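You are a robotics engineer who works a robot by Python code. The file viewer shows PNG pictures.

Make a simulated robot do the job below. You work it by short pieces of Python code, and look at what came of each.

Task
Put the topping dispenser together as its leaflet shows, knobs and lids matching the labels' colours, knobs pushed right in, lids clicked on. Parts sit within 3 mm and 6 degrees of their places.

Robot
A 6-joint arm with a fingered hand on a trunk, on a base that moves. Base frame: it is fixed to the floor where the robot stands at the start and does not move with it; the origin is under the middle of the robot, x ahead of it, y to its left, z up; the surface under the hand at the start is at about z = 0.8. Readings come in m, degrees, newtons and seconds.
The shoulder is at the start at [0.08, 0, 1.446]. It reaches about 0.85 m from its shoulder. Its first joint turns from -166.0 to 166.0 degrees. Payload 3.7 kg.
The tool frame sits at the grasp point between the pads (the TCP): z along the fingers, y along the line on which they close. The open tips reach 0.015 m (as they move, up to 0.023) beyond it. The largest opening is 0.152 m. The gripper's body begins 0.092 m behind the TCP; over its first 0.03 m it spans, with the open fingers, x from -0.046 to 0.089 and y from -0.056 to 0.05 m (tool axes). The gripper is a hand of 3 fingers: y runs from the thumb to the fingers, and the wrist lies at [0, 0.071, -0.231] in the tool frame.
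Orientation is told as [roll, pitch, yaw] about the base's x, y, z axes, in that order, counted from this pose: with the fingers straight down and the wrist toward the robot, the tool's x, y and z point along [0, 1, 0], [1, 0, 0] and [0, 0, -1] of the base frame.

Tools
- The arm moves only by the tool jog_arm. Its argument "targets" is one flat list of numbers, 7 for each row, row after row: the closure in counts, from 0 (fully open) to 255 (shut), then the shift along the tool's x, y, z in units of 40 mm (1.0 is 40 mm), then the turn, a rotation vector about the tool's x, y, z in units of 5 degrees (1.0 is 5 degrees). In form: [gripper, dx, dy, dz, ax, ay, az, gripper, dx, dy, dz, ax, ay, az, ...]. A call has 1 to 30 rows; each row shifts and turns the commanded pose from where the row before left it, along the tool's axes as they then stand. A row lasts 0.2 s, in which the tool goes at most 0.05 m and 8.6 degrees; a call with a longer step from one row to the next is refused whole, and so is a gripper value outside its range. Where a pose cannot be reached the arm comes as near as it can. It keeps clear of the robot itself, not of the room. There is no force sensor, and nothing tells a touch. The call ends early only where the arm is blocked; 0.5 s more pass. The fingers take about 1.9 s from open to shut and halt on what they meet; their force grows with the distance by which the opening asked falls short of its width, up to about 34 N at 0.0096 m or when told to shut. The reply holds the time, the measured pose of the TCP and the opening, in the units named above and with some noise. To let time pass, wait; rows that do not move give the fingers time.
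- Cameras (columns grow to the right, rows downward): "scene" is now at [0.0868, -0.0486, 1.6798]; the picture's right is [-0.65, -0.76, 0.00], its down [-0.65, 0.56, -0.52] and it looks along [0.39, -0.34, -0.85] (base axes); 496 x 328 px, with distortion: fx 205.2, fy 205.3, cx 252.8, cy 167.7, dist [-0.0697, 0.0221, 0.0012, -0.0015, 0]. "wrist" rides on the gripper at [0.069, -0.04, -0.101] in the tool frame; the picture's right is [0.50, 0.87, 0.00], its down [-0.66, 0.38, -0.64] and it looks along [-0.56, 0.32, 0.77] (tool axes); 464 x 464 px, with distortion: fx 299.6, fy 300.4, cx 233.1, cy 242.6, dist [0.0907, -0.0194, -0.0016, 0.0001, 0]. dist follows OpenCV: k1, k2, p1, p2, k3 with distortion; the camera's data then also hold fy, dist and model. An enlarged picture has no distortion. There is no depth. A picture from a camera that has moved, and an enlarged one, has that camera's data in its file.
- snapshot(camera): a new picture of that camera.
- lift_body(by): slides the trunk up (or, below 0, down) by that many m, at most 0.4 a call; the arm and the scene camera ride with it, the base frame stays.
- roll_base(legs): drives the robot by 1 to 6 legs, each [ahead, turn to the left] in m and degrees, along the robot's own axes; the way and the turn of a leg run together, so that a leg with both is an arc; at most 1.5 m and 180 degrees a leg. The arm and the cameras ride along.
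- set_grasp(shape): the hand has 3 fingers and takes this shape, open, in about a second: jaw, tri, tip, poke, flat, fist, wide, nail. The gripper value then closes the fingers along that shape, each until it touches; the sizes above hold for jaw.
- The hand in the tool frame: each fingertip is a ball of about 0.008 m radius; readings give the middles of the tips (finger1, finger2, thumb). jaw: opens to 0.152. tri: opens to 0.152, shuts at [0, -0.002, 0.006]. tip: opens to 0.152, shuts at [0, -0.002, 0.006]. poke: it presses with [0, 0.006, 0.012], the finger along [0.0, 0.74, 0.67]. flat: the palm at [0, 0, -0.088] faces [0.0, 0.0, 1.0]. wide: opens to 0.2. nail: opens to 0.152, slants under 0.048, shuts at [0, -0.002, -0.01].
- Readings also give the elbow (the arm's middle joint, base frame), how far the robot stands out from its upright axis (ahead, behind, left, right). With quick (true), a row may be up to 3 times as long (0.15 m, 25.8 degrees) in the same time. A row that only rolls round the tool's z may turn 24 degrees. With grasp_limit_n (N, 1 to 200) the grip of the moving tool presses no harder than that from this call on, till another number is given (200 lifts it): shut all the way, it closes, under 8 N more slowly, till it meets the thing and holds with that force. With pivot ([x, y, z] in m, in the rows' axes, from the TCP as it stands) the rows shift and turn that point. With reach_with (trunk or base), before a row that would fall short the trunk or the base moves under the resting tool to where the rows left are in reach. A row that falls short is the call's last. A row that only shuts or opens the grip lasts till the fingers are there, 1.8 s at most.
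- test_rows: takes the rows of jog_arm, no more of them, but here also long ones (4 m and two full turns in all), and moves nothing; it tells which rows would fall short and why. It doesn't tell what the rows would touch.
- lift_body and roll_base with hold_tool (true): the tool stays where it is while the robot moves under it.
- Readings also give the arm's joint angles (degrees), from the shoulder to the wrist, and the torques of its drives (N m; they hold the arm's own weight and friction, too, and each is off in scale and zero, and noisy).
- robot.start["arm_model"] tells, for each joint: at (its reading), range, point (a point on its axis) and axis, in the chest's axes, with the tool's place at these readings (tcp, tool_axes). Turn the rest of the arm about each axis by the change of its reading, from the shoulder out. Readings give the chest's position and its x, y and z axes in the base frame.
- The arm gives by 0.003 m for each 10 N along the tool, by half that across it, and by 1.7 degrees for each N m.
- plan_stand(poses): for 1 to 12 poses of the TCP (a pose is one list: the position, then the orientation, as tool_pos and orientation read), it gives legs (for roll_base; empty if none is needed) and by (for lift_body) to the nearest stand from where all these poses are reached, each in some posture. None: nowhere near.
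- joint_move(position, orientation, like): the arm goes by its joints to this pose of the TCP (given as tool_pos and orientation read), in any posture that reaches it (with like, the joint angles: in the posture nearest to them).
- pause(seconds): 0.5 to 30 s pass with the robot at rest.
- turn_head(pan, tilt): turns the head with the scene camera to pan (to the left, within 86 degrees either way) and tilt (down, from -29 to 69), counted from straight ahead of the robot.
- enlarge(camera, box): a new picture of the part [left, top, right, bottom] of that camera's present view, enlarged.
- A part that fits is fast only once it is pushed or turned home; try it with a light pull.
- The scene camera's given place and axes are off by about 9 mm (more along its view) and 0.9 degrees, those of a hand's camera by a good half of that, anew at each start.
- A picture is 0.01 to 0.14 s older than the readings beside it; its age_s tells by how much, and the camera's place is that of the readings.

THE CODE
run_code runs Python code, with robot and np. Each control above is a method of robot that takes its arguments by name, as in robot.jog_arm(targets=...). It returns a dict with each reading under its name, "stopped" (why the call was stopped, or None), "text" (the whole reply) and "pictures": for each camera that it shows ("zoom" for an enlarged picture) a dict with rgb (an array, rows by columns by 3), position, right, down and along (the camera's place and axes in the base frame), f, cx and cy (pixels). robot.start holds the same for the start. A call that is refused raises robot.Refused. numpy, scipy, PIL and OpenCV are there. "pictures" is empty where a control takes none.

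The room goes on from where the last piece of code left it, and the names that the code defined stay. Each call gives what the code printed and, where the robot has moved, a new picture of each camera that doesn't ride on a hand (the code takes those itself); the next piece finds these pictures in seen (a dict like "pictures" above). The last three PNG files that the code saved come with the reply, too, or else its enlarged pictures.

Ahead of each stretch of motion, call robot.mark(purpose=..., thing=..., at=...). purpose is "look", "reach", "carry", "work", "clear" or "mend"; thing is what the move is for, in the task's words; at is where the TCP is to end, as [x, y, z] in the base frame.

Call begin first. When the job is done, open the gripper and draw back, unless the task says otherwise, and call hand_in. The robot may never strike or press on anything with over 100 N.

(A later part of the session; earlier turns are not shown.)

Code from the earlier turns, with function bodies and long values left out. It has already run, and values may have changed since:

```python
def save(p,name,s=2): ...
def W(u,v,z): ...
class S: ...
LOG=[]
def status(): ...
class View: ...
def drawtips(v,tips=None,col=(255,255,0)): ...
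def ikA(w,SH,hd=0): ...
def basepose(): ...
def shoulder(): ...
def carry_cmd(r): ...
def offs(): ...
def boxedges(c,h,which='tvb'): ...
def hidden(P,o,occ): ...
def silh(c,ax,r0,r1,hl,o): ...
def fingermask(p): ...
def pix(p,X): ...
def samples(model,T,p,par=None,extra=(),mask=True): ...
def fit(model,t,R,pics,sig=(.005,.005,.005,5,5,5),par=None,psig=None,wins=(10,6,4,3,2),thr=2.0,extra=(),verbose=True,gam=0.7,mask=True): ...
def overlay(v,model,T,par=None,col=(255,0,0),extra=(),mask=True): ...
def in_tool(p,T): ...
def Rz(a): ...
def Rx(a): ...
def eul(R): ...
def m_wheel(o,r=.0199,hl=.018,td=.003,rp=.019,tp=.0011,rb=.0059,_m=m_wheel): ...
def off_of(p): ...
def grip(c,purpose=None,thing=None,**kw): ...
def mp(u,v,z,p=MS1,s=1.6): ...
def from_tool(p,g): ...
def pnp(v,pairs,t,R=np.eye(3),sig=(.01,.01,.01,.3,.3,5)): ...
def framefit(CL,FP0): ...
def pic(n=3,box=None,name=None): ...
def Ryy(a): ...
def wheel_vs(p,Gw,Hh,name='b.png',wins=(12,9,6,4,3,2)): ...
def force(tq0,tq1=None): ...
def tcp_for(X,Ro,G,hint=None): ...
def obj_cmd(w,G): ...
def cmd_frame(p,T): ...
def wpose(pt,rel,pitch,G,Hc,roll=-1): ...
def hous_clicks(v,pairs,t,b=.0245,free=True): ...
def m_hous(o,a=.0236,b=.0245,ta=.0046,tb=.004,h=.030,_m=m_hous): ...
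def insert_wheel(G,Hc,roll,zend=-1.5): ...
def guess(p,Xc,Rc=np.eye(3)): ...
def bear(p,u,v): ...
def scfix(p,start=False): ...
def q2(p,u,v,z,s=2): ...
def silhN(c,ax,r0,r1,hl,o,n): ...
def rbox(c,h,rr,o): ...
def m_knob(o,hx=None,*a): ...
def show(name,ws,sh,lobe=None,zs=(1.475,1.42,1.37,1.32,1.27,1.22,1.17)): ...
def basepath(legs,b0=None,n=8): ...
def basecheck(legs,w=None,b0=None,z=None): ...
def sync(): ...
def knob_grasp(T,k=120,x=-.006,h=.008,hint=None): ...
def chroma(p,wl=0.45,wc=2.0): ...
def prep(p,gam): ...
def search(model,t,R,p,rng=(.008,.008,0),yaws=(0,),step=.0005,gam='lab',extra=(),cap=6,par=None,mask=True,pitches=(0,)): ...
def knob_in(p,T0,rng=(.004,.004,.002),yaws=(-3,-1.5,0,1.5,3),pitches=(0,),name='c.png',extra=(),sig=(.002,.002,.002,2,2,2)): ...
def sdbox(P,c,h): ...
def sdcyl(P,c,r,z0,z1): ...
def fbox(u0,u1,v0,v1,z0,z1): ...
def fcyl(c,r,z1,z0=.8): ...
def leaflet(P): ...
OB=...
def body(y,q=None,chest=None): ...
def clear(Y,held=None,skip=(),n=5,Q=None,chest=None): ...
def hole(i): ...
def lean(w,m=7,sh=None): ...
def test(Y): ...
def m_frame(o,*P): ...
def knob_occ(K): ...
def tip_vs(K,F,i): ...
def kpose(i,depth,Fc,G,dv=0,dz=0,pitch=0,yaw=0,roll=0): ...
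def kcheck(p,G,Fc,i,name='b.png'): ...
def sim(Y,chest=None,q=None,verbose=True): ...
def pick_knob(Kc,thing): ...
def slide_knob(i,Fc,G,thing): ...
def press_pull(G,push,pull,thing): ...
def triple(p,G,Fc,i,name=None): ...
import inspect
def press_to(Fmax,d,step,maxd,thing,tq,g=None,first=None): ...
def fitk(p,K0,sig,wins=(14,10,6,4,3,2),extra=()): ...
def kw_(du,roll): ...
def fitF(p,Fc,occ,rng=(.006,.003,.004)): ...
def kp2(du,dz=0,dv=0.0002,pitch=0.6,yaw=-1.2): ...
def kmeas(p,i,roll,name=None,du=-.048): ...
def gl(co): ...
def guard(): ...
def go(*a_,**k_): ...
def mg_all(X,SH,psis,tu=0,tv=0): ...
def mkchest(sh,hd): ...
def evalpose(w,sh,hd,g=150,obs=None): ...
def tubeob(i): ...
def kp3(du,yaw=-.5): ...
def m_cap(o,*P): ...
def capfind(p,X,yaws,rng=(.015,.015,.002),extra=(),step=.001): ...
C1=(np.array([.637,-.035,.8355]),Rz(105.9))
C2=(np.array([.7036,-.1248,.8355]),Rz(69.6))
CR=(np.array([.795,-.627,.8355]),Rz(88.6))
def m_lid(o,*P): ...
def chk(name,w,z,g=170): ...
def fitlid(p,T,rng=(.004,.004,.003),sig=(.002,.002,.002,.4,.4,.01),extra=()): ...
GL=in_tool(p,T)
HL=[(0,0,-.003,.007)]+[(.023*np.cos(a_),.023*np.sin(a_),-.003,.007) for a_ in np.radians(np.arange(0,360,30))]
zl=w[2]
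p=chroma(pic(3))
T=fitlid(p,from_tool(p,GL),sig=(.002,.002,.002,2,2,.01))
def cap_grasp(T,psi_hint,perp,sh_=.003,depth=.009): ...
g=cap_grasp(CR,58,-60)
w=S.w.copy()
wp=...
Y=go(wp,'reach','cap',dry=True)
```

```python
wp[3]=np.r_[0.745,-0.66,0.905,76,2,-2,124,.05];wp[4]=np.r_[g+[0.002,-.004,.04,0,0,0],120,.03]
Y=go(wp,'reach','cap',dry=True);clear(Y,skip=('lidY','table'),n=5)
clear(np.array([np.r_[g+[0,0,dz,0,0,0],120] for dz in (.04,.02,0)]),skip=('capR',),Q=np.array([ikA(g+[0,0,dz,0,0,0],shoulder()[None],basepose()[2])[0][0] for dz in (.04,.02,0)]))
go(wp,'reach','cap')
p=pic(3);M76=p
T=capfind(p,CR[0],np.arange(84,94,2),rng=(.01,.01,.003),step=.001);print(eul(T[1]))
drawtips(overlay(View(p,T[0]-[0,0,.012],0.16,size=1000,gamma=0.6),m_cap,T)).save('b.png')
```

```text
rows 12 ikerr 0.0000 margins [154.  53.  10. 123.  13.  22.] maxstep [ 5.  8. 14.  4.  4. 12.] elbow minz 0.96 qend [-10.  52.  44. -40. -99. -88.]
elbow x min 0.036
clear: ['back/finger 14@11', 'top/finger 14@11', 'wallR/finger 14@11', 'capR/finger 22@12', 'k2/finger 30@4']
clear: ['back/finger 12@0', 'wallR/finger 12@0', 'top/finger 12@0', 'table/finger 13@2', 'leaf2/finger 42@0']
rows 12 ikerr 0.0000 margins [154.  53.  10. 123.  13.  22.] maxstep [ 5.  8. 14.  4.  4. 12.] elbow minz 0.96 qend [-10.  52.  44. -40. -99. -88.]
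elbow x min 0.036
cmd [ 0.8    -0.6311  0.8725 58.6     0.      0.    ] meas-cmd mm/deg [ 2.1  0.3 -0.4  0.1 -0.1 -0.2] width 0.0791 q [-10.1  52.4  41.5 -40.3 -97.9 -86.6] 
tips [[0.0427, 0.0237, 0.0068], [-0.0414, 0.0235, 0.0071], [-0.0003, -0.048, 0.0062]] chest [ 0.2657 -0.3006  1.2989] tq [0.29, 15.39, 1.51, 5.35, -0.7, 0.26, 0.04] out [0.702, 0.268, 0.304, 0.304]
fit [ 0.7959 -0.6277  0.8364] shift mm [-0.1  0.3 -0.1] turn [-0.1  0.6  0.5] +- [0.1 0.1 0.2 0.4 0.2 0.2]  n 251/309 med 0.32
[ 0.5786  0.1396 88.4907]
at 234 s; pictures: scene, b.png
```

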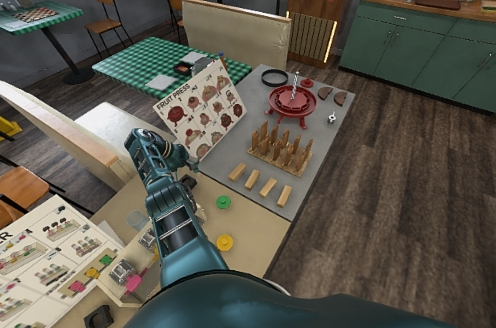

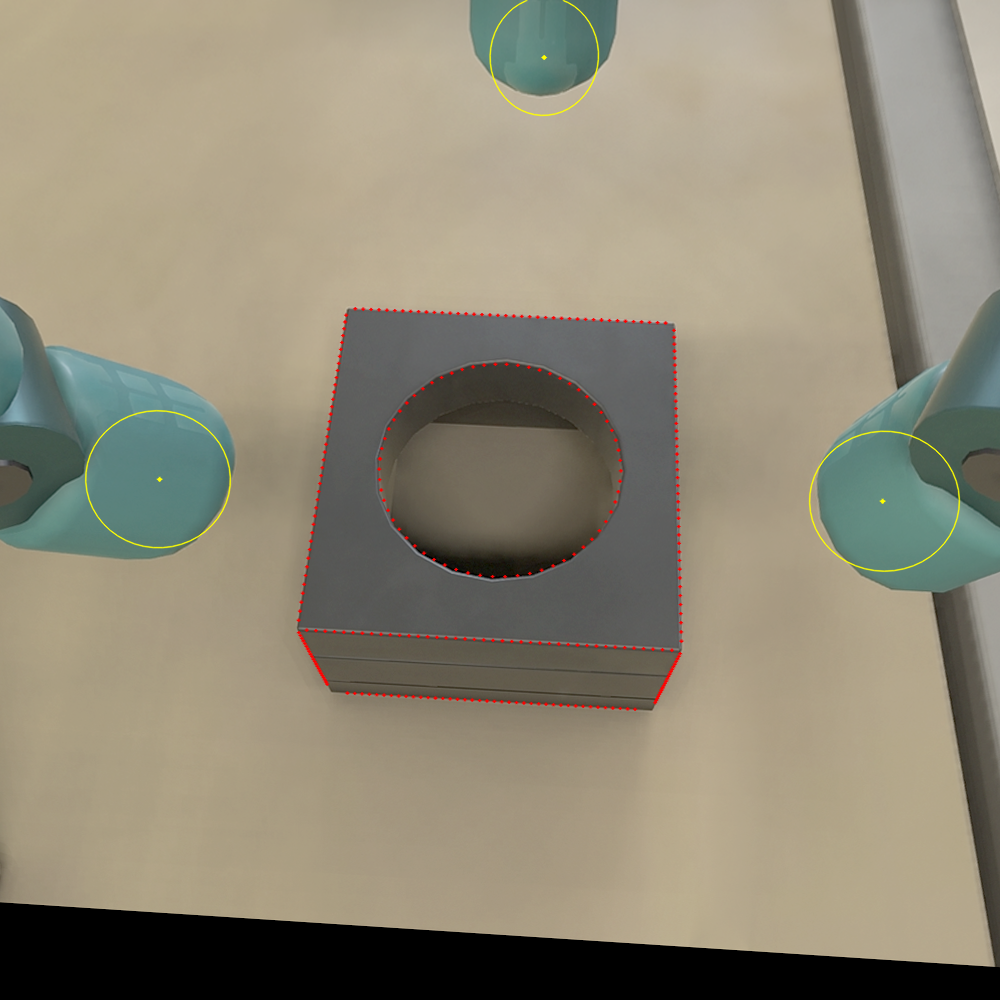

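```python
Cc=cmd_frame(p,T);g=cap_grasp(Cc,58,-60,sh_=.004,depth=.011);print(g)
go([np.r_[g+[0,0,.018,0,0,0],120,.018],np.r_[g,122,.012]],'reach','cap',blend=.5)
a=pic(2,box=[70,40,430,400]);prep(a,0.6)
def fitcap(p,T,rng=(.003,.003,.002),yaws=(-2,0,2),sig=(.002,.002,.002,1.5,1.5,2),extra=()):
    prep(p,0.6);T=search(m_cap,T[0],T[1],p,rng,yaws,step=.0007,gam=0.6,extra=extra)
    return fit(m_cap,*T,p,wins=(6,4,3,2),sig=sig,gam=0.6,extra=extra)
T=fitcap(a,guess(a,*Cc),sig=(.002,.002,.002,.5,.5,2));print('in tool',in_tool(a,T)[0],'wanted',in_tool(a,guess(a,*Cc))[0])
```

```text
[ 0.7981 -0.6277  0.8326 58.5342  0.      0.    ]
rows 4 ikerr 0.0000 margins [154.  72.  31. 124.  17.  85.] maxstep [0. 1. 4. 0. 3. 2.] elbow minz 1.11 qend [-10.  52.  33. -40. -91. -81.]
elbow x min 0.364
cmd [ 0.7981 -0.6277  0.8326 58.5342  0.      0.    ] meas-cmd mm/deg [ 3.6  1.7  0.4  0.1 -0.2 -0.2] width 0.0795 q [-10.4  53.9  29.8 -39.8 -90.2 -79.9] 
tips [[0.0427, 0.0237, 0.0068], [-0.0414, 0.0235, 0.0071], [-0.0003, -0.048, 0.0062]] chest [ 0.2659 -0.3007  1.2989] tq [0.49, 14.85, 1.96, 5.75, -0.78, 0.11, 0.08] out [0.699, 0.268, 0.304, 0.304]
fit [ 0.7964 -0.6278  0.8351] shift mm [-0.1 -0.   0.2] turn [-0.  -0.1 -0.3] +- [0.1 0.1 0.1 0.3 0.1 0.2]  n 265/309 med 0.18
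in tool [ 0.0042 -0.0027 -0.0032] wanted [ 0.0035 -0.002  -0.005 ]
at 236 s; pictures: scene, 937_zoom.png, 938_zoom.png, 939_zoom.png
```

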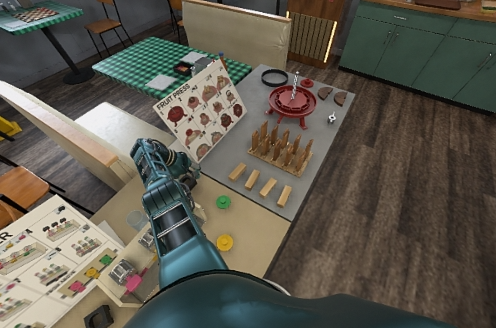

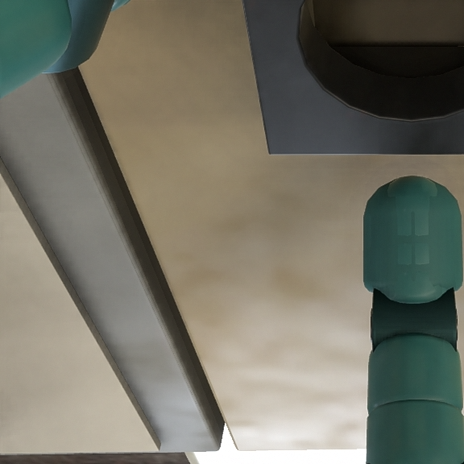

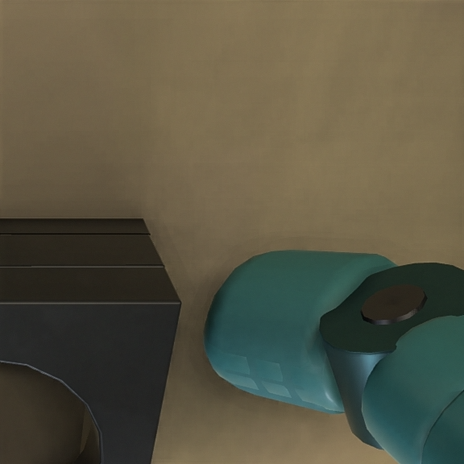

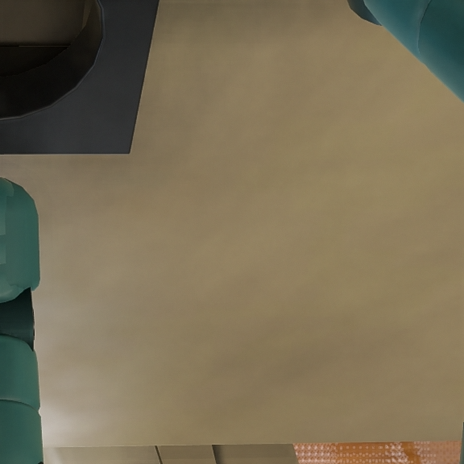

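```python
grip(164,grasp_limit_n=10)
p=pic(3,box=[70,40,430,400]);M77=p
T=fitcap(p,T,rng=(.005,.004,.002));GC=in_tool(p,T);print('in tool',GC[0],eul(T[1]))
drawtips(overlay(View(p,T[0]-[0,0,.012],0.13,size=900,gamma=0.6),m_cap,T)).save('b.png')
```

```text
cmd [ 0.7981 -0.6277  0.8326 58.5342  0.      0.    ] meas-cmd mm/deg [ 2.8  1.8 -0.8  0.1 -0.2 -0.2] width 0.0576 q [-10.4  53.8  29.9 -39.8 -90.2 -79.9] 
tips [[0.0333, 0.018, 0.0053], [-0.0259, 0.0151, 0.0034], [-0.0004, -0.0373, 0.0064]] chest [ 0.2659 -0.3007  1.2989] tq [0.24, 15.09, 2.04, 6.02, -0.77, -0.02, 0.02] out [0.693, 0.268, 0.304, 0.304]
fit [ 0.7965 -0.6286  0.8362] shift mm [ 0.2 -0.2 -0.4] turn [ 0.2  0.1 -0.2] +- [0.1 0.1 0.1 0.3 0.1 0.2]  n 216/265 med 0.31
in tool [ 0.0032 -0.0024 -0.0047] [ 0.5488 -0.1066 88.0545]
at 237 s; pictures: scene, b.png
```

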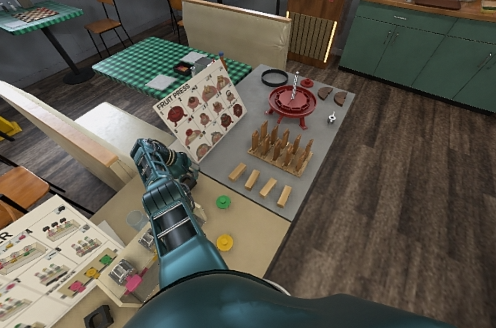

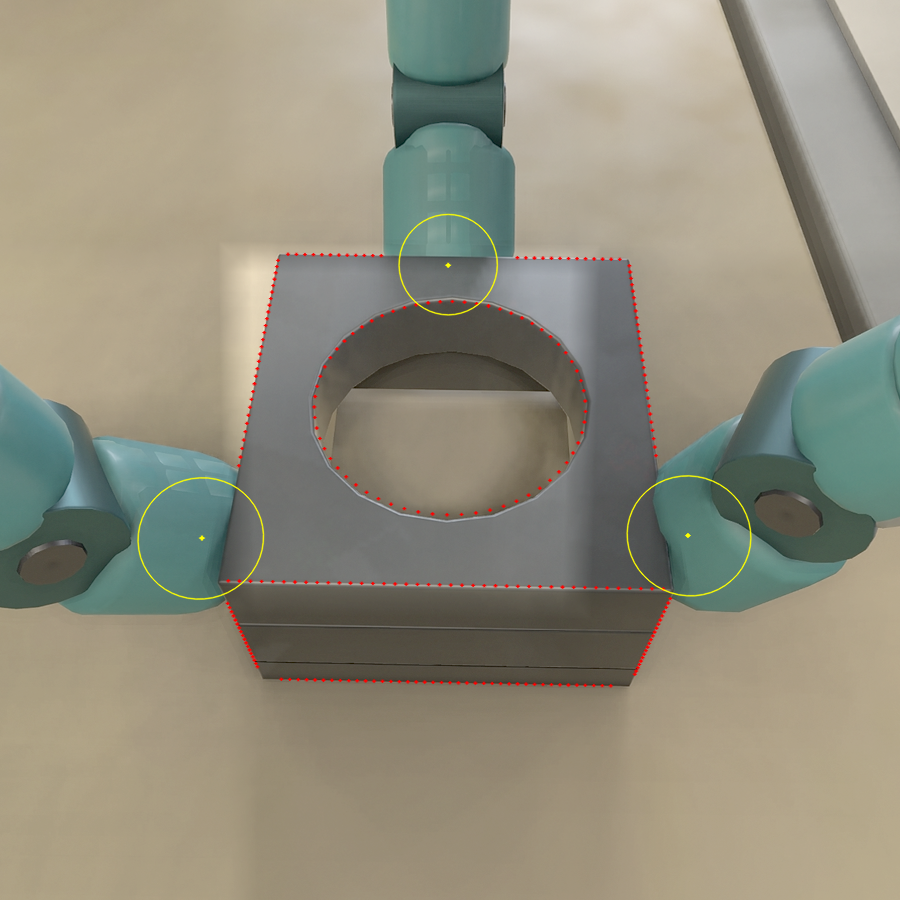

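```python
robot.mark(purpose='carry',thing='cap',at=[float(x) for x in W(.798,-.628,1.007)])
r=robot.lift_body(by=0.1745);carry_cmd(r);status()
HC=[(x_,y_,z_,.008) for x_ in(-.0195,0,.0195) for y_ in (-.0205,0,.0205) for z_ in(-.024,-.007) if x_ or y_]
def cpose(i,gap,Fc,G,yaw=180,du=0,dv=0,hint=None):
    """gap: cap's lower edge over the housing's rim (seated: -.007)"""
    return tcp_for(Fc[0]+Fc[1]@[du,.105*(1-i)+dv,gap+.0312],Fc[1]@Rz(yaw),G,hint)
Fc=(np.array([.6805,-.3825,.953]),np.eye(3))
wt=cpose(1,.007,Fc,GC,hint=150);print(wt)
w=S.w.copy()
wp=[np.r_[0.77,-0.54,1.022,90,0,0,164,.05],np.r_[wt+[.012,-.025,.028,-8,0,0],164,.04],np.r_[wt+[0,0,.016,0,0,0],164,.02],np.r_[wt,164,.008]]
Y=go(wp,'carry','cap',dry=True);clear(Y,held=(GC,HC),skip=('capR',),n=6)
```

```text
cmd [ 0.7984 -0.6281  1.0071 58.5342 -0.0083  0.0051] meas-cmd mm/deg [ 3.5  0.9 -0.7  0.1 -0.2 -0.2] width 0.057 q [-10.3  53.8  29.9 -39.8 -90.2 -79.9] 
tips [[0.0333, 0.018, 0.0053], [-0.0259, 0.0151, 0.0045], [-0.0004, -0.0373, 0.0064]] chest [ 0.2662 -0.3012  1.4735] tq [0.4, 14.69, 2.0, 6.48, -0.79, -0.11, 0.09] out [0.693, 0.268, 0.304, 0.304]
[  0.68    -0.3785   0.9865 150.5802   0.2592   0.3587]
rows 17 ikerr 0.0000 margins [130.  66.  29. 124.  18.  18.] maxstep [ 2.  6. 12.  3.  2.  8.] elbow minz 1.13 qend [ -34.   -0.  116.  -18.  -81. -153.]
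elbow x min 0.109
clear: ['h1/held -3@17', 'h1/finger 10@17', 'k1/held 10@17', 'k1/finger 22@17', 'h2/held 28@11', 'h0/finger 33@17']
at 239 s; pictures: scene
```

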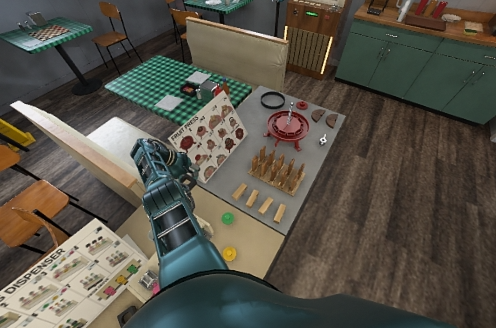

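```python
go(wp,'carry','cap')
def cap_occ(T): return [('box',T[0]+T[1]@[0,0,-.0156],[.0274,.0284,.0166],T[1])]
def knobs_occ(F): 
    o=[]
    for i_ in range(3): o+=knob_occ((F[0]+F[1]@[-.0476,.105*(1-i_),-.009],F[1]))[:2]
    return o
CAPS=[]
def caps_occ(F): 
    o=[]
    for i_ in CAPS: o+=cap_occ((F[0]+F[1]@[0,.105*(1-i_),.0242],F[1]))
    return o
def capcheck(p,G,Fc,i,name='b.png'):
    T=fitcap(p,from_tool(p,G),rng=(.002,.002,.002));F0=guess(p,*Fc)
    occ=cap_occ(T)+knobs_occ(F0)+caps_occ(F0)
    F=fitF(p,Fc,occ,rng=(.005,.005,.004))
    d=F[1].T@(T[0]-T[1][:,2]*.0312-F[0])-[0,.105*(1-i),0];print('cap bottom - rim (mm)',(d*1e3).round(1),'rpy',eul(F[1].T@T[1]).round(1))
    overlay(overlay(View(p,T[0]-[0,0,.03],0.2,size=1100,gamma=.7),m_cap,T),m_frame,F,col=(0,0,255),extra=occ).save(name);return T,F
p=pic(3);M78=p
T,F=capcheck(p,GC,Fc,1)
```

```text
rows 17 ikerr 0.0000 margins [130.  66.  29. 124.  18.  18.] maxstep [ 2.  6. 12.  3.  2.  8.] elbow minz 1.13 qend [ -34.   -0.  116.  -18.  -81. -153.]
elbow x min 0.109
cmd [  0.68    -0.3785   0.9865 150.5802   0.2592   0.3587] meas-cmd mm/deg [ 4.1  2.1  0.7 -0.1 -0.  -0.1] width 0.0576 q [ -34.2    0.5  115.7  -18.7  -80.5 -152.9] 
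tips [[0.0314, 0.0197, 0.0064], [-0.0266, 0.0152, 0.0045], [-0.0004, -0.0373, 0.0064]] chest [ 0.266  -0.301   1.4735] tq [0.25, 4.76, 1.77, 6.6, -0.51, 0.92, 0.01] out [0.467, 0.268, 0.304, 0.304]
fit [ 0.6827 -0.3822  0.9919] shift mm [-0.  -0.1  0.2] turn [ 0.1  0.1 -0.1] +- [0.1 0.1 0.1 0.1 0.4 0.2]  n 223/262 med 0.24
fit [ 0.6826 -0.3807  0.9524] shift mm [-0.  -0.   0.4] turn [-0.1 -0.1  0.1] +- [0.1 0.1 0.2 0.1 0.1 0.1]  n 239/317 med 0.28
cap bottom - rim (mm) [ 0.1 -1.4  8.3] rpy [ -0.2  -0.2 179.8]
at 243 s; pictures: scene, b.png
```

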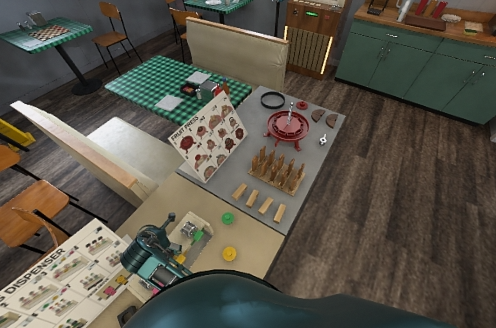

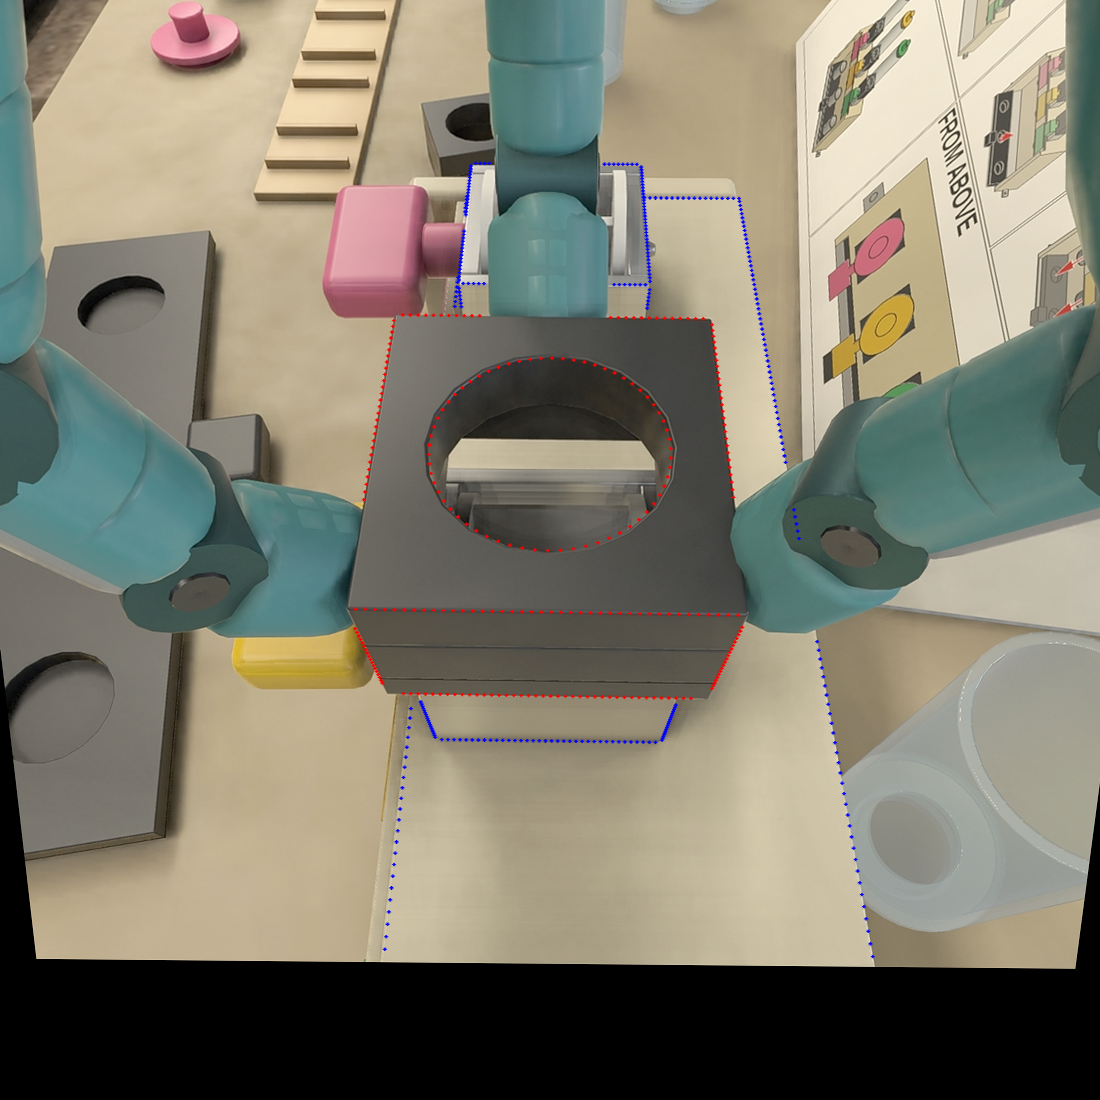

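```python
def seat_cap(p,T,F,i,g=164):
    G=in_tool(p,T);Fq=cmd_frame(p,F);yaw=180*np.round(eul(F[1].T@T[1])[2]/180);tq=S.r['joint torques']
    go([np.r_[cpose(i,.003,Fq,G,yaw),g,.004],np.r_[cpose(i,-.0078,Fq,G,yaw),g,.003]],'carry','cap',blend=.3,wmax=1);print('F',force(tq))
    p=pic(3);T,F=capcheck(p,G,Fq,i);print('in tool',in_tool(p,T)[0],G[0]);return p,T,F
M79,T,F=seat_cap(p,T,F,1)
```

```text
rows 6 ikerr 0.0000 margins [130.  65.  31. 145.  35.  19.] maxstep [0. 0. 1. 0. 1. 0.] elbow minz 1.13 qend [ -34.   -1.  114.  -19.  -77. -152.]
elbow x min 0.104
cmd [  0.6799  -0.377    0.9705 150.7943   0.4324   0.1963] meas-cmd mm/deg [ 3.9  0.4  3.3 -0.3  0.1 -0. ] width 0.0572 q [ -34.6   -0.2  113.4  -19.2  -77.5 -151.6] 
tips [[0.0314, 0.0197, 0.0064], [-0.0261, 0.0149, 0.0053], [-0.0004, -0.0373, 0.0064]] chest [ 0.2657 -0.3004  1.4739] tq [-0.55, 3.81, 1.76, 5.58, 0.36, 0.31, 0.23] out [0.467, 0.268, 0.304, 0.304]
F [ 1.4 -3.3  2. ]
fit [ 0.6828 -0.3825  0.9775] shift mm [-0.1  0.3 -0.4] turn [-0.1  0.1  0.2] +- [0.1 0.1 0.1 0.1 0.4 0.2]  n 209/261 med 0.21
fit [ 0.6825 -0.381   0.9513] shift mm [ 0.2 -0.3  0.6] turn [-0.1 -0.1  0.1] +- [0.1 0.1 0.2 0.1 0.1 0.1]  n 226/312 med 0.40
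cap bottom - rim (mm) [ 0.3 -1.6 -5. ] rpy [  -0.1   -0.2 -179.9]
in tool [ 0.0035 -0.0026 -0.0047] [ 0.0032 -0.0025 -0.0043]
at 245 s; pictures: scene, b.png
```

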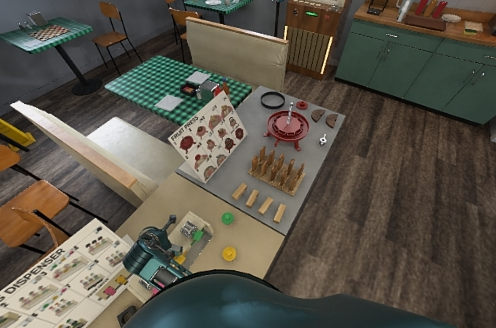

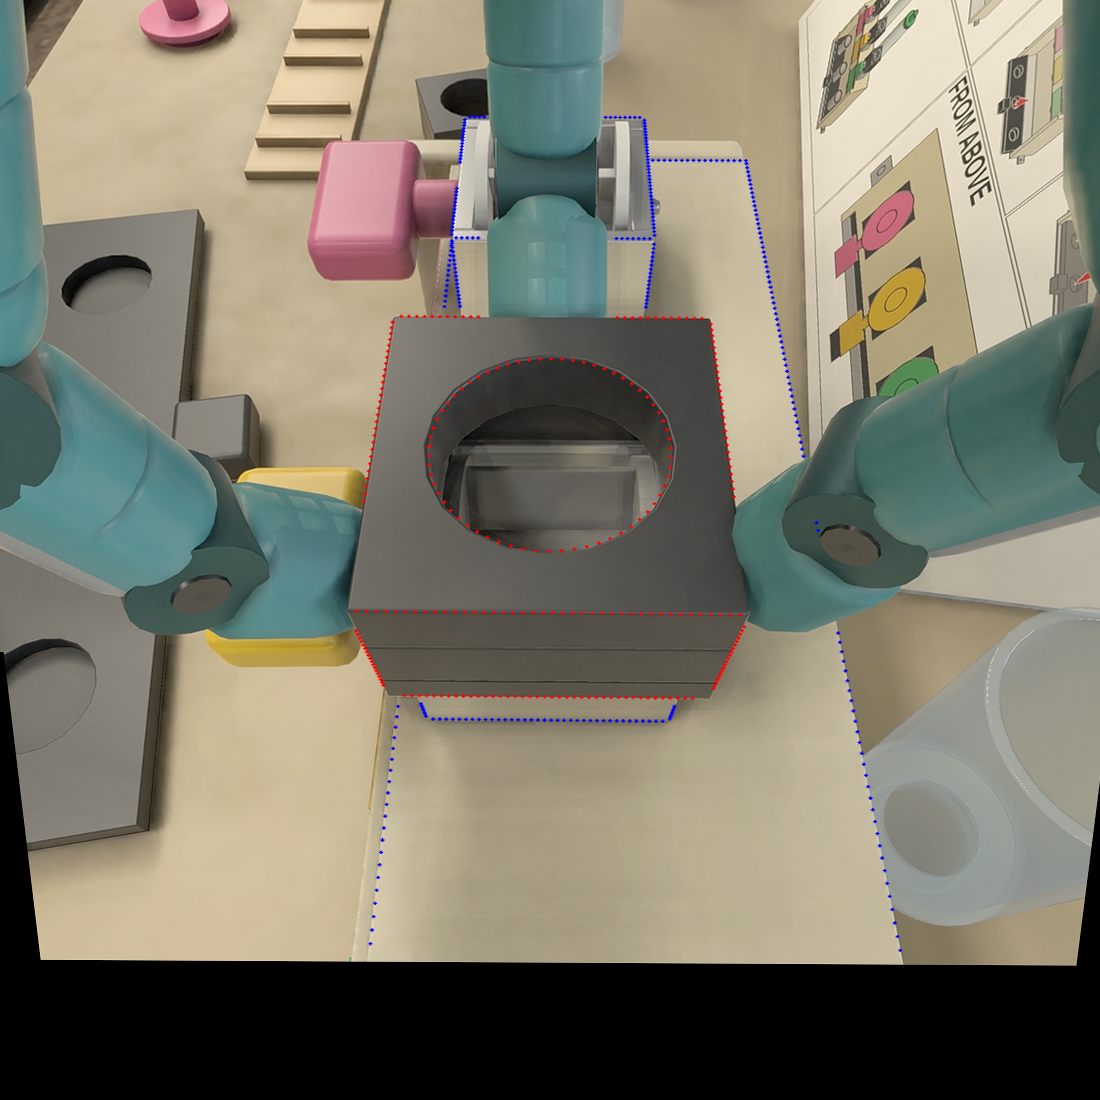

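```python
tq0=M78['S'].get('tq',None)
print(len(LOG),type(LOG[-1]))
tqa=[0.25, 4.76, 1.77, 6.6, -0.51, 0.92, 0.01]
go([np.r_[S.w+[0,-.0012,-.0025,0,0,0],164,.002]],'work','cap');print('F',force(tqa))
p=pic(3);T,F=capcheck(p,GC,Fc,1);print('in tool',in_tool(p,T)[0]);M80=p
```

```text
123 <class 'dict'>
rows 4 ikerr 0.0000 margins [130.  65.  33. 145.  38.  20.] maxstep [0. 0. 0. 0. 0. 0.] elbow minz 1.13 qend [ -34.   -1.  113.  -19.  -76. -152.]
elbow x min 0.104
cmd [  0.6799  -0.3782   0.968  150.7943   0.4324   0.1963] meas-cmd mm/deg [ 4.2  1.8  4.1 -0.3  0.2 -0.1] width 0.0576 q [ -34.5   -0.2  113.1  -19.3  -77.1 -151.5] 
tips [[0.0314, 0.0197, 0.0064], [-0.0258, 0.0144, 0.0039], [-0.0004, -0.0373, 0.0064]] chest [ 0.2647 -0.3006  1.4743] tq [0.37, 3.06, 1.38, 3.38, 0.03, 0.39, 0.1] out [0.467, 0.268, 0.304, 0.304]
F [-1.4 -0.4  9.5]
fit [ 0.6829 -0.3832  0.9788] shift mm [-0.2  0.5 -0.7] turn [0.2 0.3 0.1] +- [0.1 0.1 0.1 0.1 0.4 0.2]  n 210/262 med 0.19
fit [ 0.6823 -0.3819  0.9532] shift mm [ 0.7  0.1 -1.1] turn [0.  0.  0.4] +- [0.1 0.1 0.2 0.1 0.1 0. ]  n 236/311 med 0.18
cap bottom - rim (mm) [ 0.5 -1.4 -5.6] rpy [  0.   -0.1 180. ]
in tool [ 0.0034 -0.0024 -0.0055]
at 246 s; pictures: scene, b.png
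```

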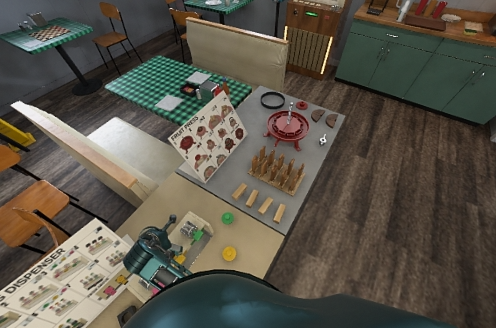

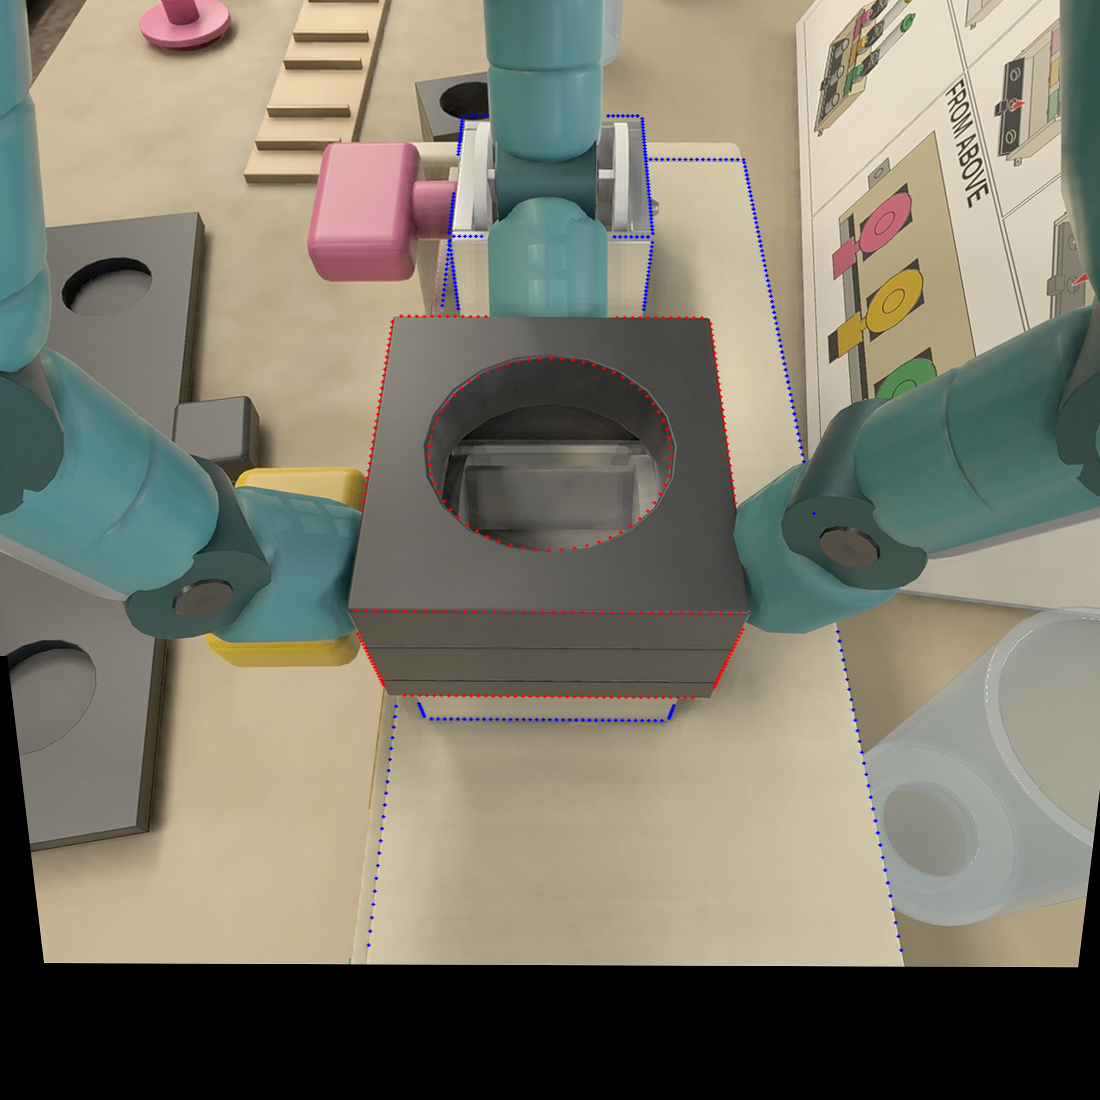

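```python
go([np.r_[S.w+[0,0,.0025,0,0,0],164,.003]],'clear','cap')
grip(132)
p=pic(3);M81=p
CP=[.0268,.0278,.0316,.0185,.012,.0071]
def cpose(i,gap,Fc,G,yaw=180,du=0,dv=0,hint=None):
    return tcp_for(Fc[0]+Fc[1]@[du,.105*(1-i)+dv,gap+CP[2]],Fc[1]@Rz(yaw),G,hint)
def capcheck(p,G,Fc,i,name='b.png'):
    T=fitcap(p,from_tool(p,G),rng=(.002,.002,.002));F0=guess(p,*Fc)
    occ=cap_occ(T)+knobs_occ(F0)+caps_occ(F0)
    F=fitF(p,Fc,occ,rng=(.005,.005,.004))
    d=F[1].T@(T[0]-T[1][:,2]*CP[2]-F[0])-[0,.105*(1-i),0];print('cap bottom - rim (mm)',(d*1e3).round(1),'rpy',eul(F[1].T@T[1]).round(1))
    overlay(overlay(View(p,T[0]-[0,0,.03],0.2,size=1000,gamma=.7),m_cap,T),m_frame,F,col=(0,0,255),extra=occ).save(name);return T,F
T,F=capcheck(p,GC,Fc,1);CAPS.append(1)
OB.pop('capR');OB['c1']=fbox(.654,.709,-.411,-.354,.944,.977)
OB['C1']=fcyl(C1[0][:2],.036,.836)
g=cap_grasp(C2,190,60,sh_=.003,depth=.011);print(g)
w=S.w.copy()
wp=[np.r_[w+[0,0,.028,0,0,0],130,.025],np.r_[0.685,-0.29,1.008,165,0,0,128,.05],np.r_[0.70,-0.135,0.99,186,0,0,126,.05],np.r_[g+[0,.012,.085,0,0,0],126,.04],np.r_[g+[0,.004,.04,0,0,0],126,.025]]
Y=go(wp,'reach','cap',dry=True);clear(Y,skip=('c1',),n=8)
clear(np.array([np.r_[g+[0,0,dz,0,0,0],126] for dz in (.04,.02,0)]),Q=np.array([ikA(g+[0,0,dz,0,0,0],shoulder()[None],basepose()[2])[0][0] for dz in (.04,.02,0)]))
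```

```text
rows 3 ikerr 0.0000 margins [130.  65.  34. 145.  38.  20.] maxstep [0. 0. 0. 0. 0. 0.] elbow minz 1.13 qend [ -34.   -1.  113.  -19.  -77. -152.]
elbow x min 0.104
cmd [  0.6799  -0.3782   0.9705 150.7943   0.4324   0.1963] meas-cmd mm/deg [ 3.2  0.   1.9 -0.4 -0.   0.1] width 0.0571 q [ -34.4   -0.1  113.3  -19.1  -77.5 -151.7] 
tips [[0.0314, 0.0197, 0.0064], [-0.0256, 0.0155, 0.0046], [-0.0004, -0.0373, 0.0064]] chest [ 0.2657 -0.301   1.4731] tq [-0.09, 3.63, 1.24, 4.75, -0.09, 0.72, 0.1] out [0.467, 0.268, 0.304, 0.304]
cmd [  0.6799  -0.3782   0.9705 150.7943   0.4324   0.1963] meas-cmd mm/deg [ 4.5  2.4  0.5  0.2 -0.1  0.1] width 0.0734 q [ -34.4   -0.3  113.1  -18.8  -77.  -152. ] 
tips [[0.039, 0.023, 0.0061], [-0.0379, 0.0225, 0.0064], [0.0002, -0.0451, 0.0064]] chest [ 0.2656 -0.3016  1.4739] tq [0.68, 4.72, 1.81, 6.7, -0.49, 0.94, 0.02] out [0.47, 0.268, 0.304, 0.304]
fit [ 0.6827 -0.381   0.9776] shift mm [ 0.  -0.5  0.8] turn [-0.1  0.1 -0.3] +- [0.1 0.1 0.1 0.1 0.3 0.2]  n 247/302 med 0.27
fit [ 0.6826 -0.3813  0.9526] shift mm [-0.   0.3 -0. ] turn [-0.1 -0.  -0.1] +- [0.1 0.2 0.2 0.1 0.1 0.1]  n 218/321 med 0.40
cap bottom - rim (mm) [ 0.1  0.2 -6.5] rpy [  0.2   0.1 180. ]
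[  0.7026  -0.1276   0.8305 189.6      0.       0.    ]
rows 12 ikerr 0.0000 margins [ 94.  65.  28. 144.  31.  18.] maxstep [7. 3. 8. 1. 8. 2.] elbow minz 1.13 qend [ -69.   12.   75.  -20.  -52. -147.]
elbow x min 0.104
clear: ['h1/finger 4@0', 'k1/finger 6@0', 'top/finger 10@12', 'wallL/finger 10@12', 'h0/finger 16@0', 'C1/finger 31@12', 'k0/finger 35@0', 'back/finger 36@0']
clear: ['top/finger 6@0', 'wallL/finger 6@0', 'C1/finger 9@2', 'back/cam 9@2', 'wallL/cam 9@2']
at 248 s; pictures: scene, b.png
```

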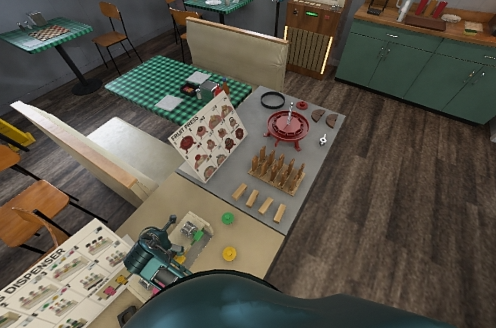

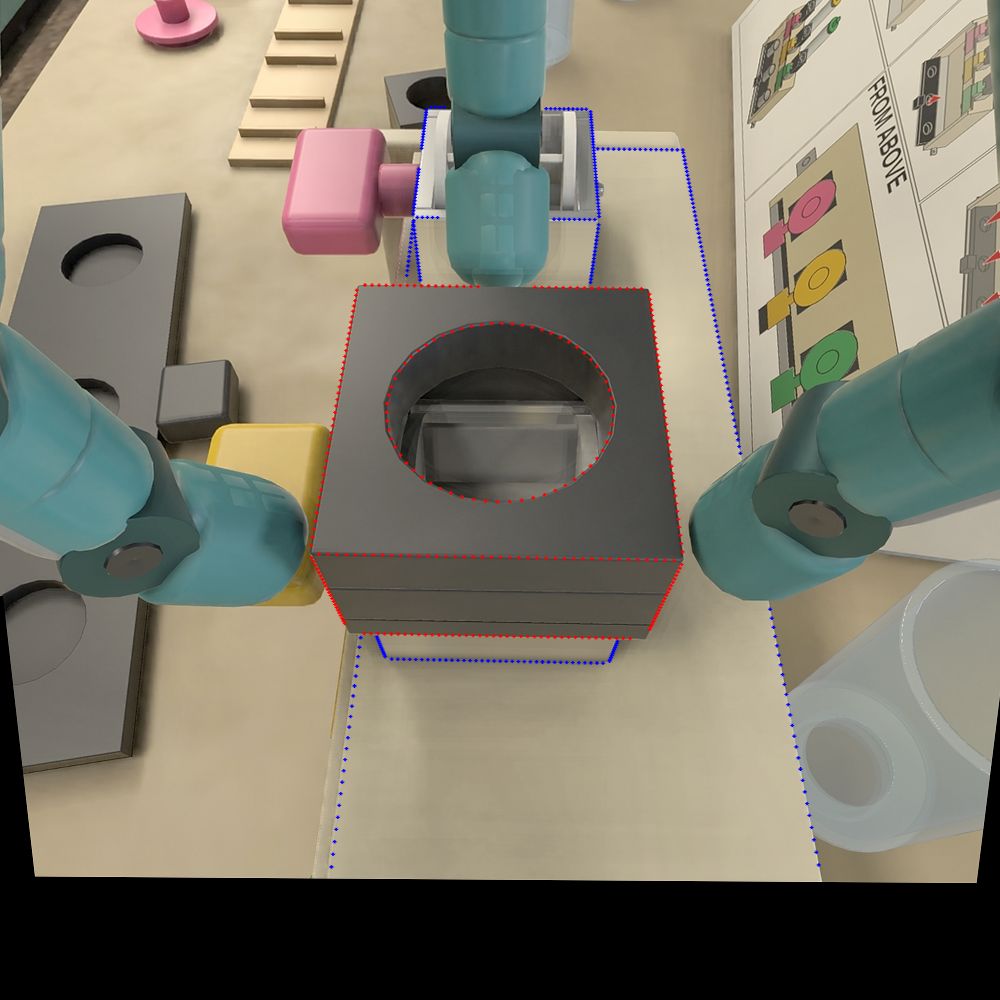

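```python
go(wp,'reach','cap')
p=pic(3);M82=p
T=capfind(p,C2[0],np.arange(66,75,2),rng=(.008,.008,.003),step=.001);print(eul(T[1]))
drawtips(overlay(View(p,T[0]-[0,0,.012],0.2,size=1000,gamma=0.6),m_cap,T)).save('b.png')
Cc=cmd_frame(p,T);g=cap_grasp(Cc,190,60,sh_=.003,depth=.011);print(g)
```

```text
rows 12 ikerr 0.0000 margins [ 94.  65.  28. 144.  31.  18.] maxstep [7. 3. 8. 1. 8. 2.] elbow minz 1.13 qend [ -69.   12.   75.  -20.  -52. -147.]
elbow x min 0.104
cmd [  0.7026  -0.1236   0.8705 189.6      0.       0.    ] meas-cmd mm/deg [ 2.7  2.5 -1.1 -0.  -0.1  0.1] width 0.0762 q [ -68.8   12.9   74.1  -20.5  -51.6 -146.8] 
tips [[0.041, 0.0223, 0.0062], [-0.0402, 0.0224, 0.0069], [-0.0003, -0.0468, 0.0065]] chest [ 0.2658 -0.3016  1.4739] tq [0.97, 7.55, 1.18, 6.63, -0.59, 0.98, -0.01] out [0.372, 0.268, 0.457, 0.304]
fit [ 0.7077 -0.127   0.8345] shift mm [ 0.1 -0.2  1. ] turn [ 0.4 -0.9 -0.3] +- [0.1 0.1 0.2 0.2 0.2 0.1]  n 291/377 med 0.36
[-0.7476 -0.6498 69.7385]
[  0.7047  -0.1311   0.8306 189.8484   0.       0.    ]
at 251 s; pictures: scene, b.png
```

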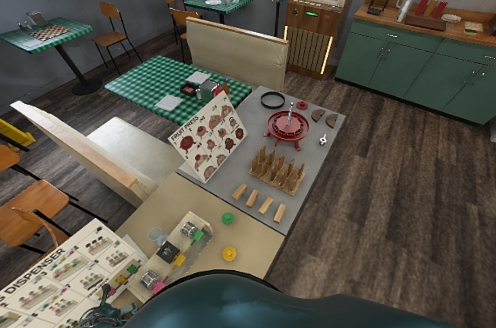

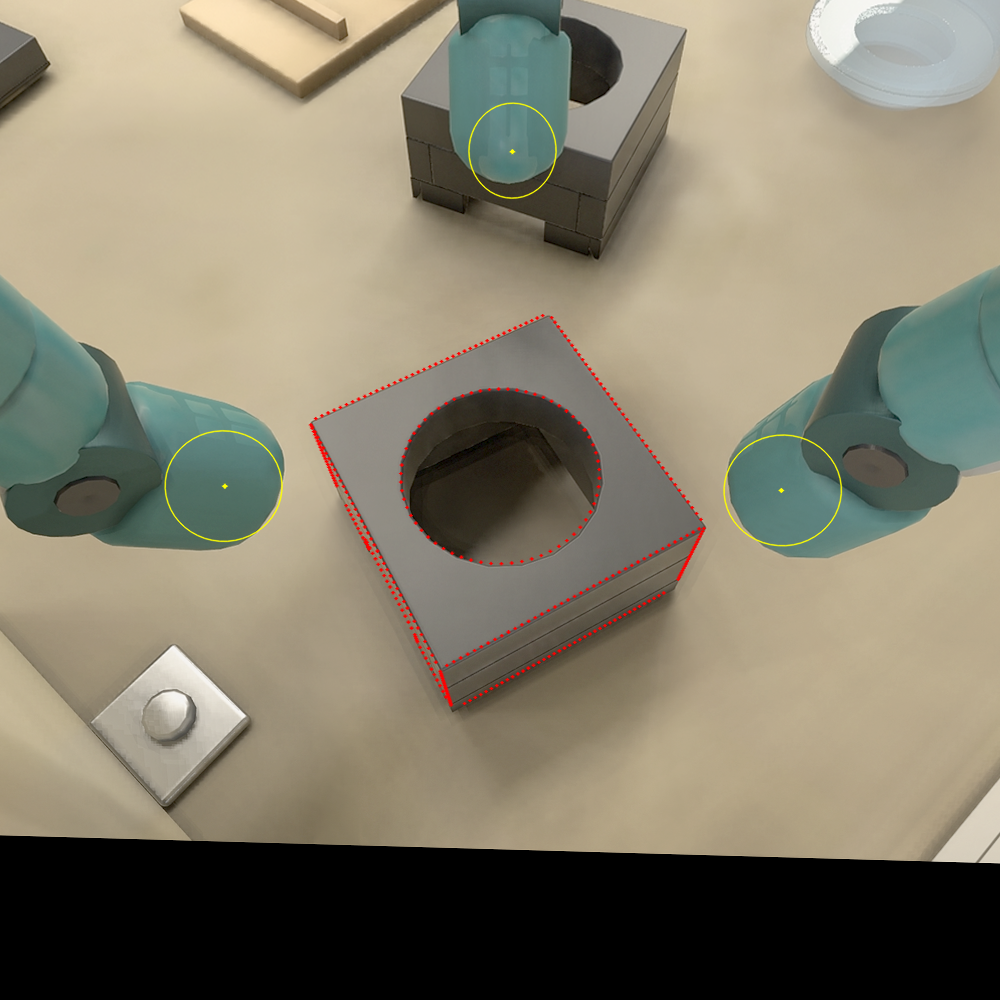

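```python
v_=View(p,T[0]-[0,0,.012],0.2,size=1000);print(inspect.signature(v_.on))
try: print([v_.on(*x_,0.8035) for x_ in ((2,632),(190,835))])
except Exception as e: print(e)
def pick_cap(Cc,hint,perp,sh_=.003,gc=160,go_=126):
    g=cap_grasp(Cc,hint,perp,sh_=sh_,depth=.011);tq=S.r['joint torques']
    go([np.r_[g+[0,0,.02,0,0,0],go_,.016],np.r_[g,go_,.011]],'reach','cap',blend=.5);print(force(tq))
    a=pic(2,box=[70,40,430,400])
    T=fitcap(a,guess(a,*Cc),sig=(.002,.002,.002,.5,.5,2));d=in_tool(a,T)[0]-in_tool(a,guess(a,*Cc))[0];print('off',d)
    if np.hypot(*d[:2])>.0025: return a,T,None
    grip(gc,grasp_limit_n=10)
    p=pic(3,box=[70,40,430,400])
    T=fitcap(p,T,rng=(.005,.004,.002));G=in_tool(p,T);print('in tool',G[0],eul(T[1]))
    drawtips(overlay(View(p,T[0]-[0,0,.012],0.13,size=900,gamma=0.6),m_cap,T)).save('b.png');return p,T,G
M83,T,GC=pick_cap(Cc,190,60)
```

```text
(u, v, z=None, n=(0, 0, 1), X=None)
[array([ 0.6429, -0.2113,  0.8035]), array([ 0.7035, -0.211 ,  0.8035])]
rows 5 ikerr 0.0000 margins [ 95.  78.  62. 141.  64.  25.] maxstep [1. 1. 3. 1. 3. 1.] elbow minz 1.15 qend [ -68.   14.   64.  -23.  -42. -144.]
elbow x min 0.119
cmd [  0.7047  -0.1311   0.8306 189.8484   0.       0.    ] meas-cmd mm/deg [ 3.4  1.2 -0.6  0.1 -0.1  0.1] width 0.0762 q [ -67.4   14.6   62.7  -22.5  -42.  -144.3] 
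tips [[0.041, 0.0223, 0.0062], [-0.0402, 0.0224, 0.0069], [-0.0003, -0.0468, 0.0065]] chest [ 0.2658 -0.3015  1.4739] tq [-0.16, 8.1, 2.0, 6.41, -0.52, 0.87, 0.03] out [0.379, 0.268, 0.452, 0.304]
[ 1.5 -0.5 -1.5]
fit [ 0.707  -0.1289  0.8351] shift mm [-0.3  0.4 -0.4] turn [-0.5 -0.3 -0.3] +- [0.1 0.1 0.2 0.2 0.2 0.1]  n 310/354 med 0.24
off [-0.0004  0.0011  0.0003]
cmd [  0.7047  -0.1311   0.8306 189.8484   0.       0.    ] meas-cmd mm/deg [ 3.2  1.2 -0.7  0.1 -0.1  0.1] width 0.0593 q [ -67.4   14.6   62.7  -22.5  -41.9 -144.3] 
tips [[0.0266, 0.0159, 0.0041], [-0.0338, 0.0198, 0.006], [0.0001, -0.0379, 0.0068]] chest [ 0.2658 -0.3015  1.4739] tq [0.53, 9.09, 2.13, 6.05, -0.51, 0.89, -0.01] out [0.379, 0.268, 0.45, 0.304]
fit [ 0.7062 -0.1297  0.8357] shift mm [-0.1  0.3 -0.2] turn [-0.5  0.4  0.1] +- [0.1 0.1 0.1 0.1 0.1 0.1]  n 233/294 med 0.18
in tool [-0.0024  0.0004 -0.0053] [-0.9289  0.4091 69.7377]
at 254 s; pictures: scene, b.png
```

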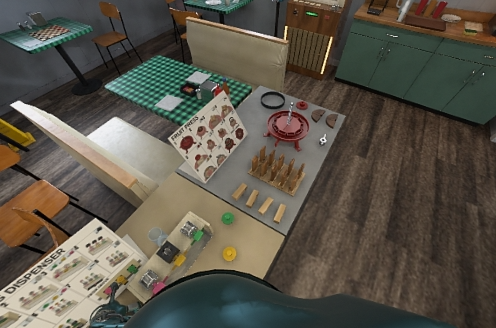

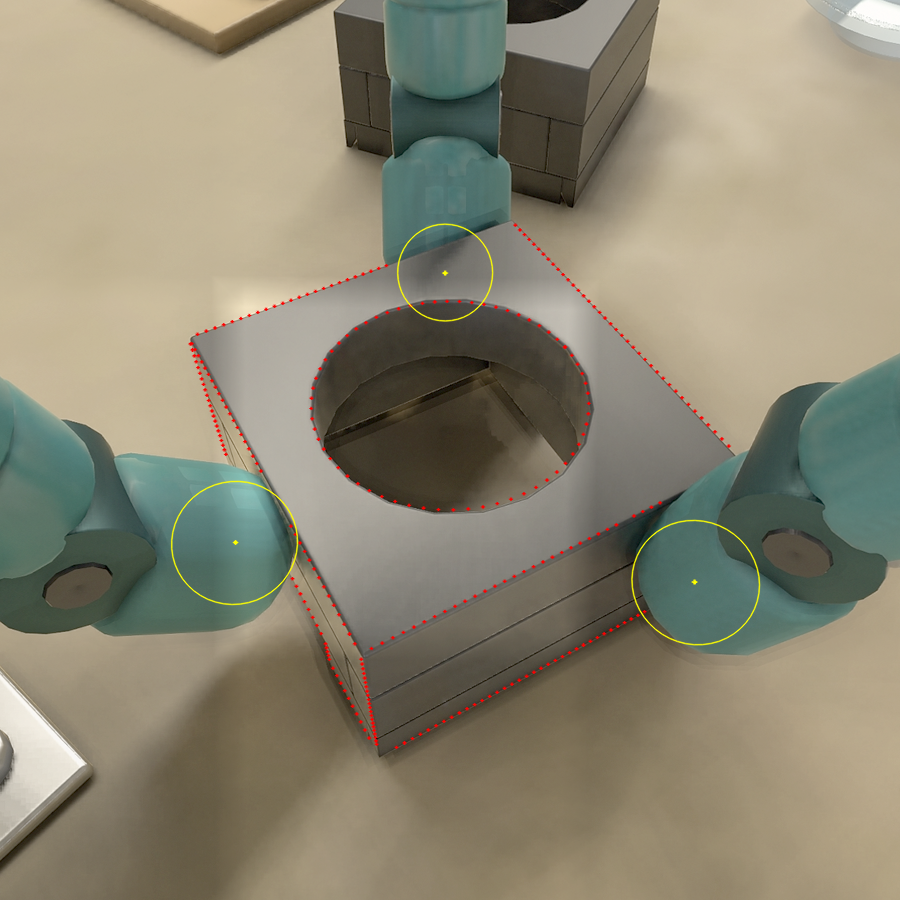

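```python
Fc=(np.array([.6810,-.3825,.9525]),np.eye(3))
wt=cpose(0,.007,Fc,GC,yaw=0,hint=120);print(wt)
w=S.w.copy()
wp=[np.r_[w+[0,.004,.05,0,0,0],160,.03],np.r_[w+[0,.004,.12,-6,0,0],160,.045],np.r_[0.69,-0.18,1.005,158,0,0,160,.04],np.r_[wt+[0,.012,.022,5,0,0],160,.03],np.r_[wt+[0,0,.014,0,0,0],160,.015],np.r_[wt,160,.008]]
Y=go(wp,'carry','cap',dry=True);clear(Y,held=(GC,HC),skip=('table',),n=8)
```

```text
[  0.6792  -0.279    0.9858 120.191    0.4479   0.9066]
rows 16 ikerr 0.0000 margins [ 95.  74.  37. 124.  10.  24.] maxstep [2. 1. 9. 3. 9. 4.] elbow minz 1.14 qend [ -56.    8.  107.  -40. -103. -111.]
elbow x min 0.117
clear: ['h0/held -3@16', 'wallL/finger 6@0', 'top/finger 8@2', 'back/cam 9@0', 'wallL/cam 9@0', 'top/cam 9@0', 'h0/finger 10@16', 'k0/held 10@16']
at 254 s; pictures: none, as the robot has not moved
```

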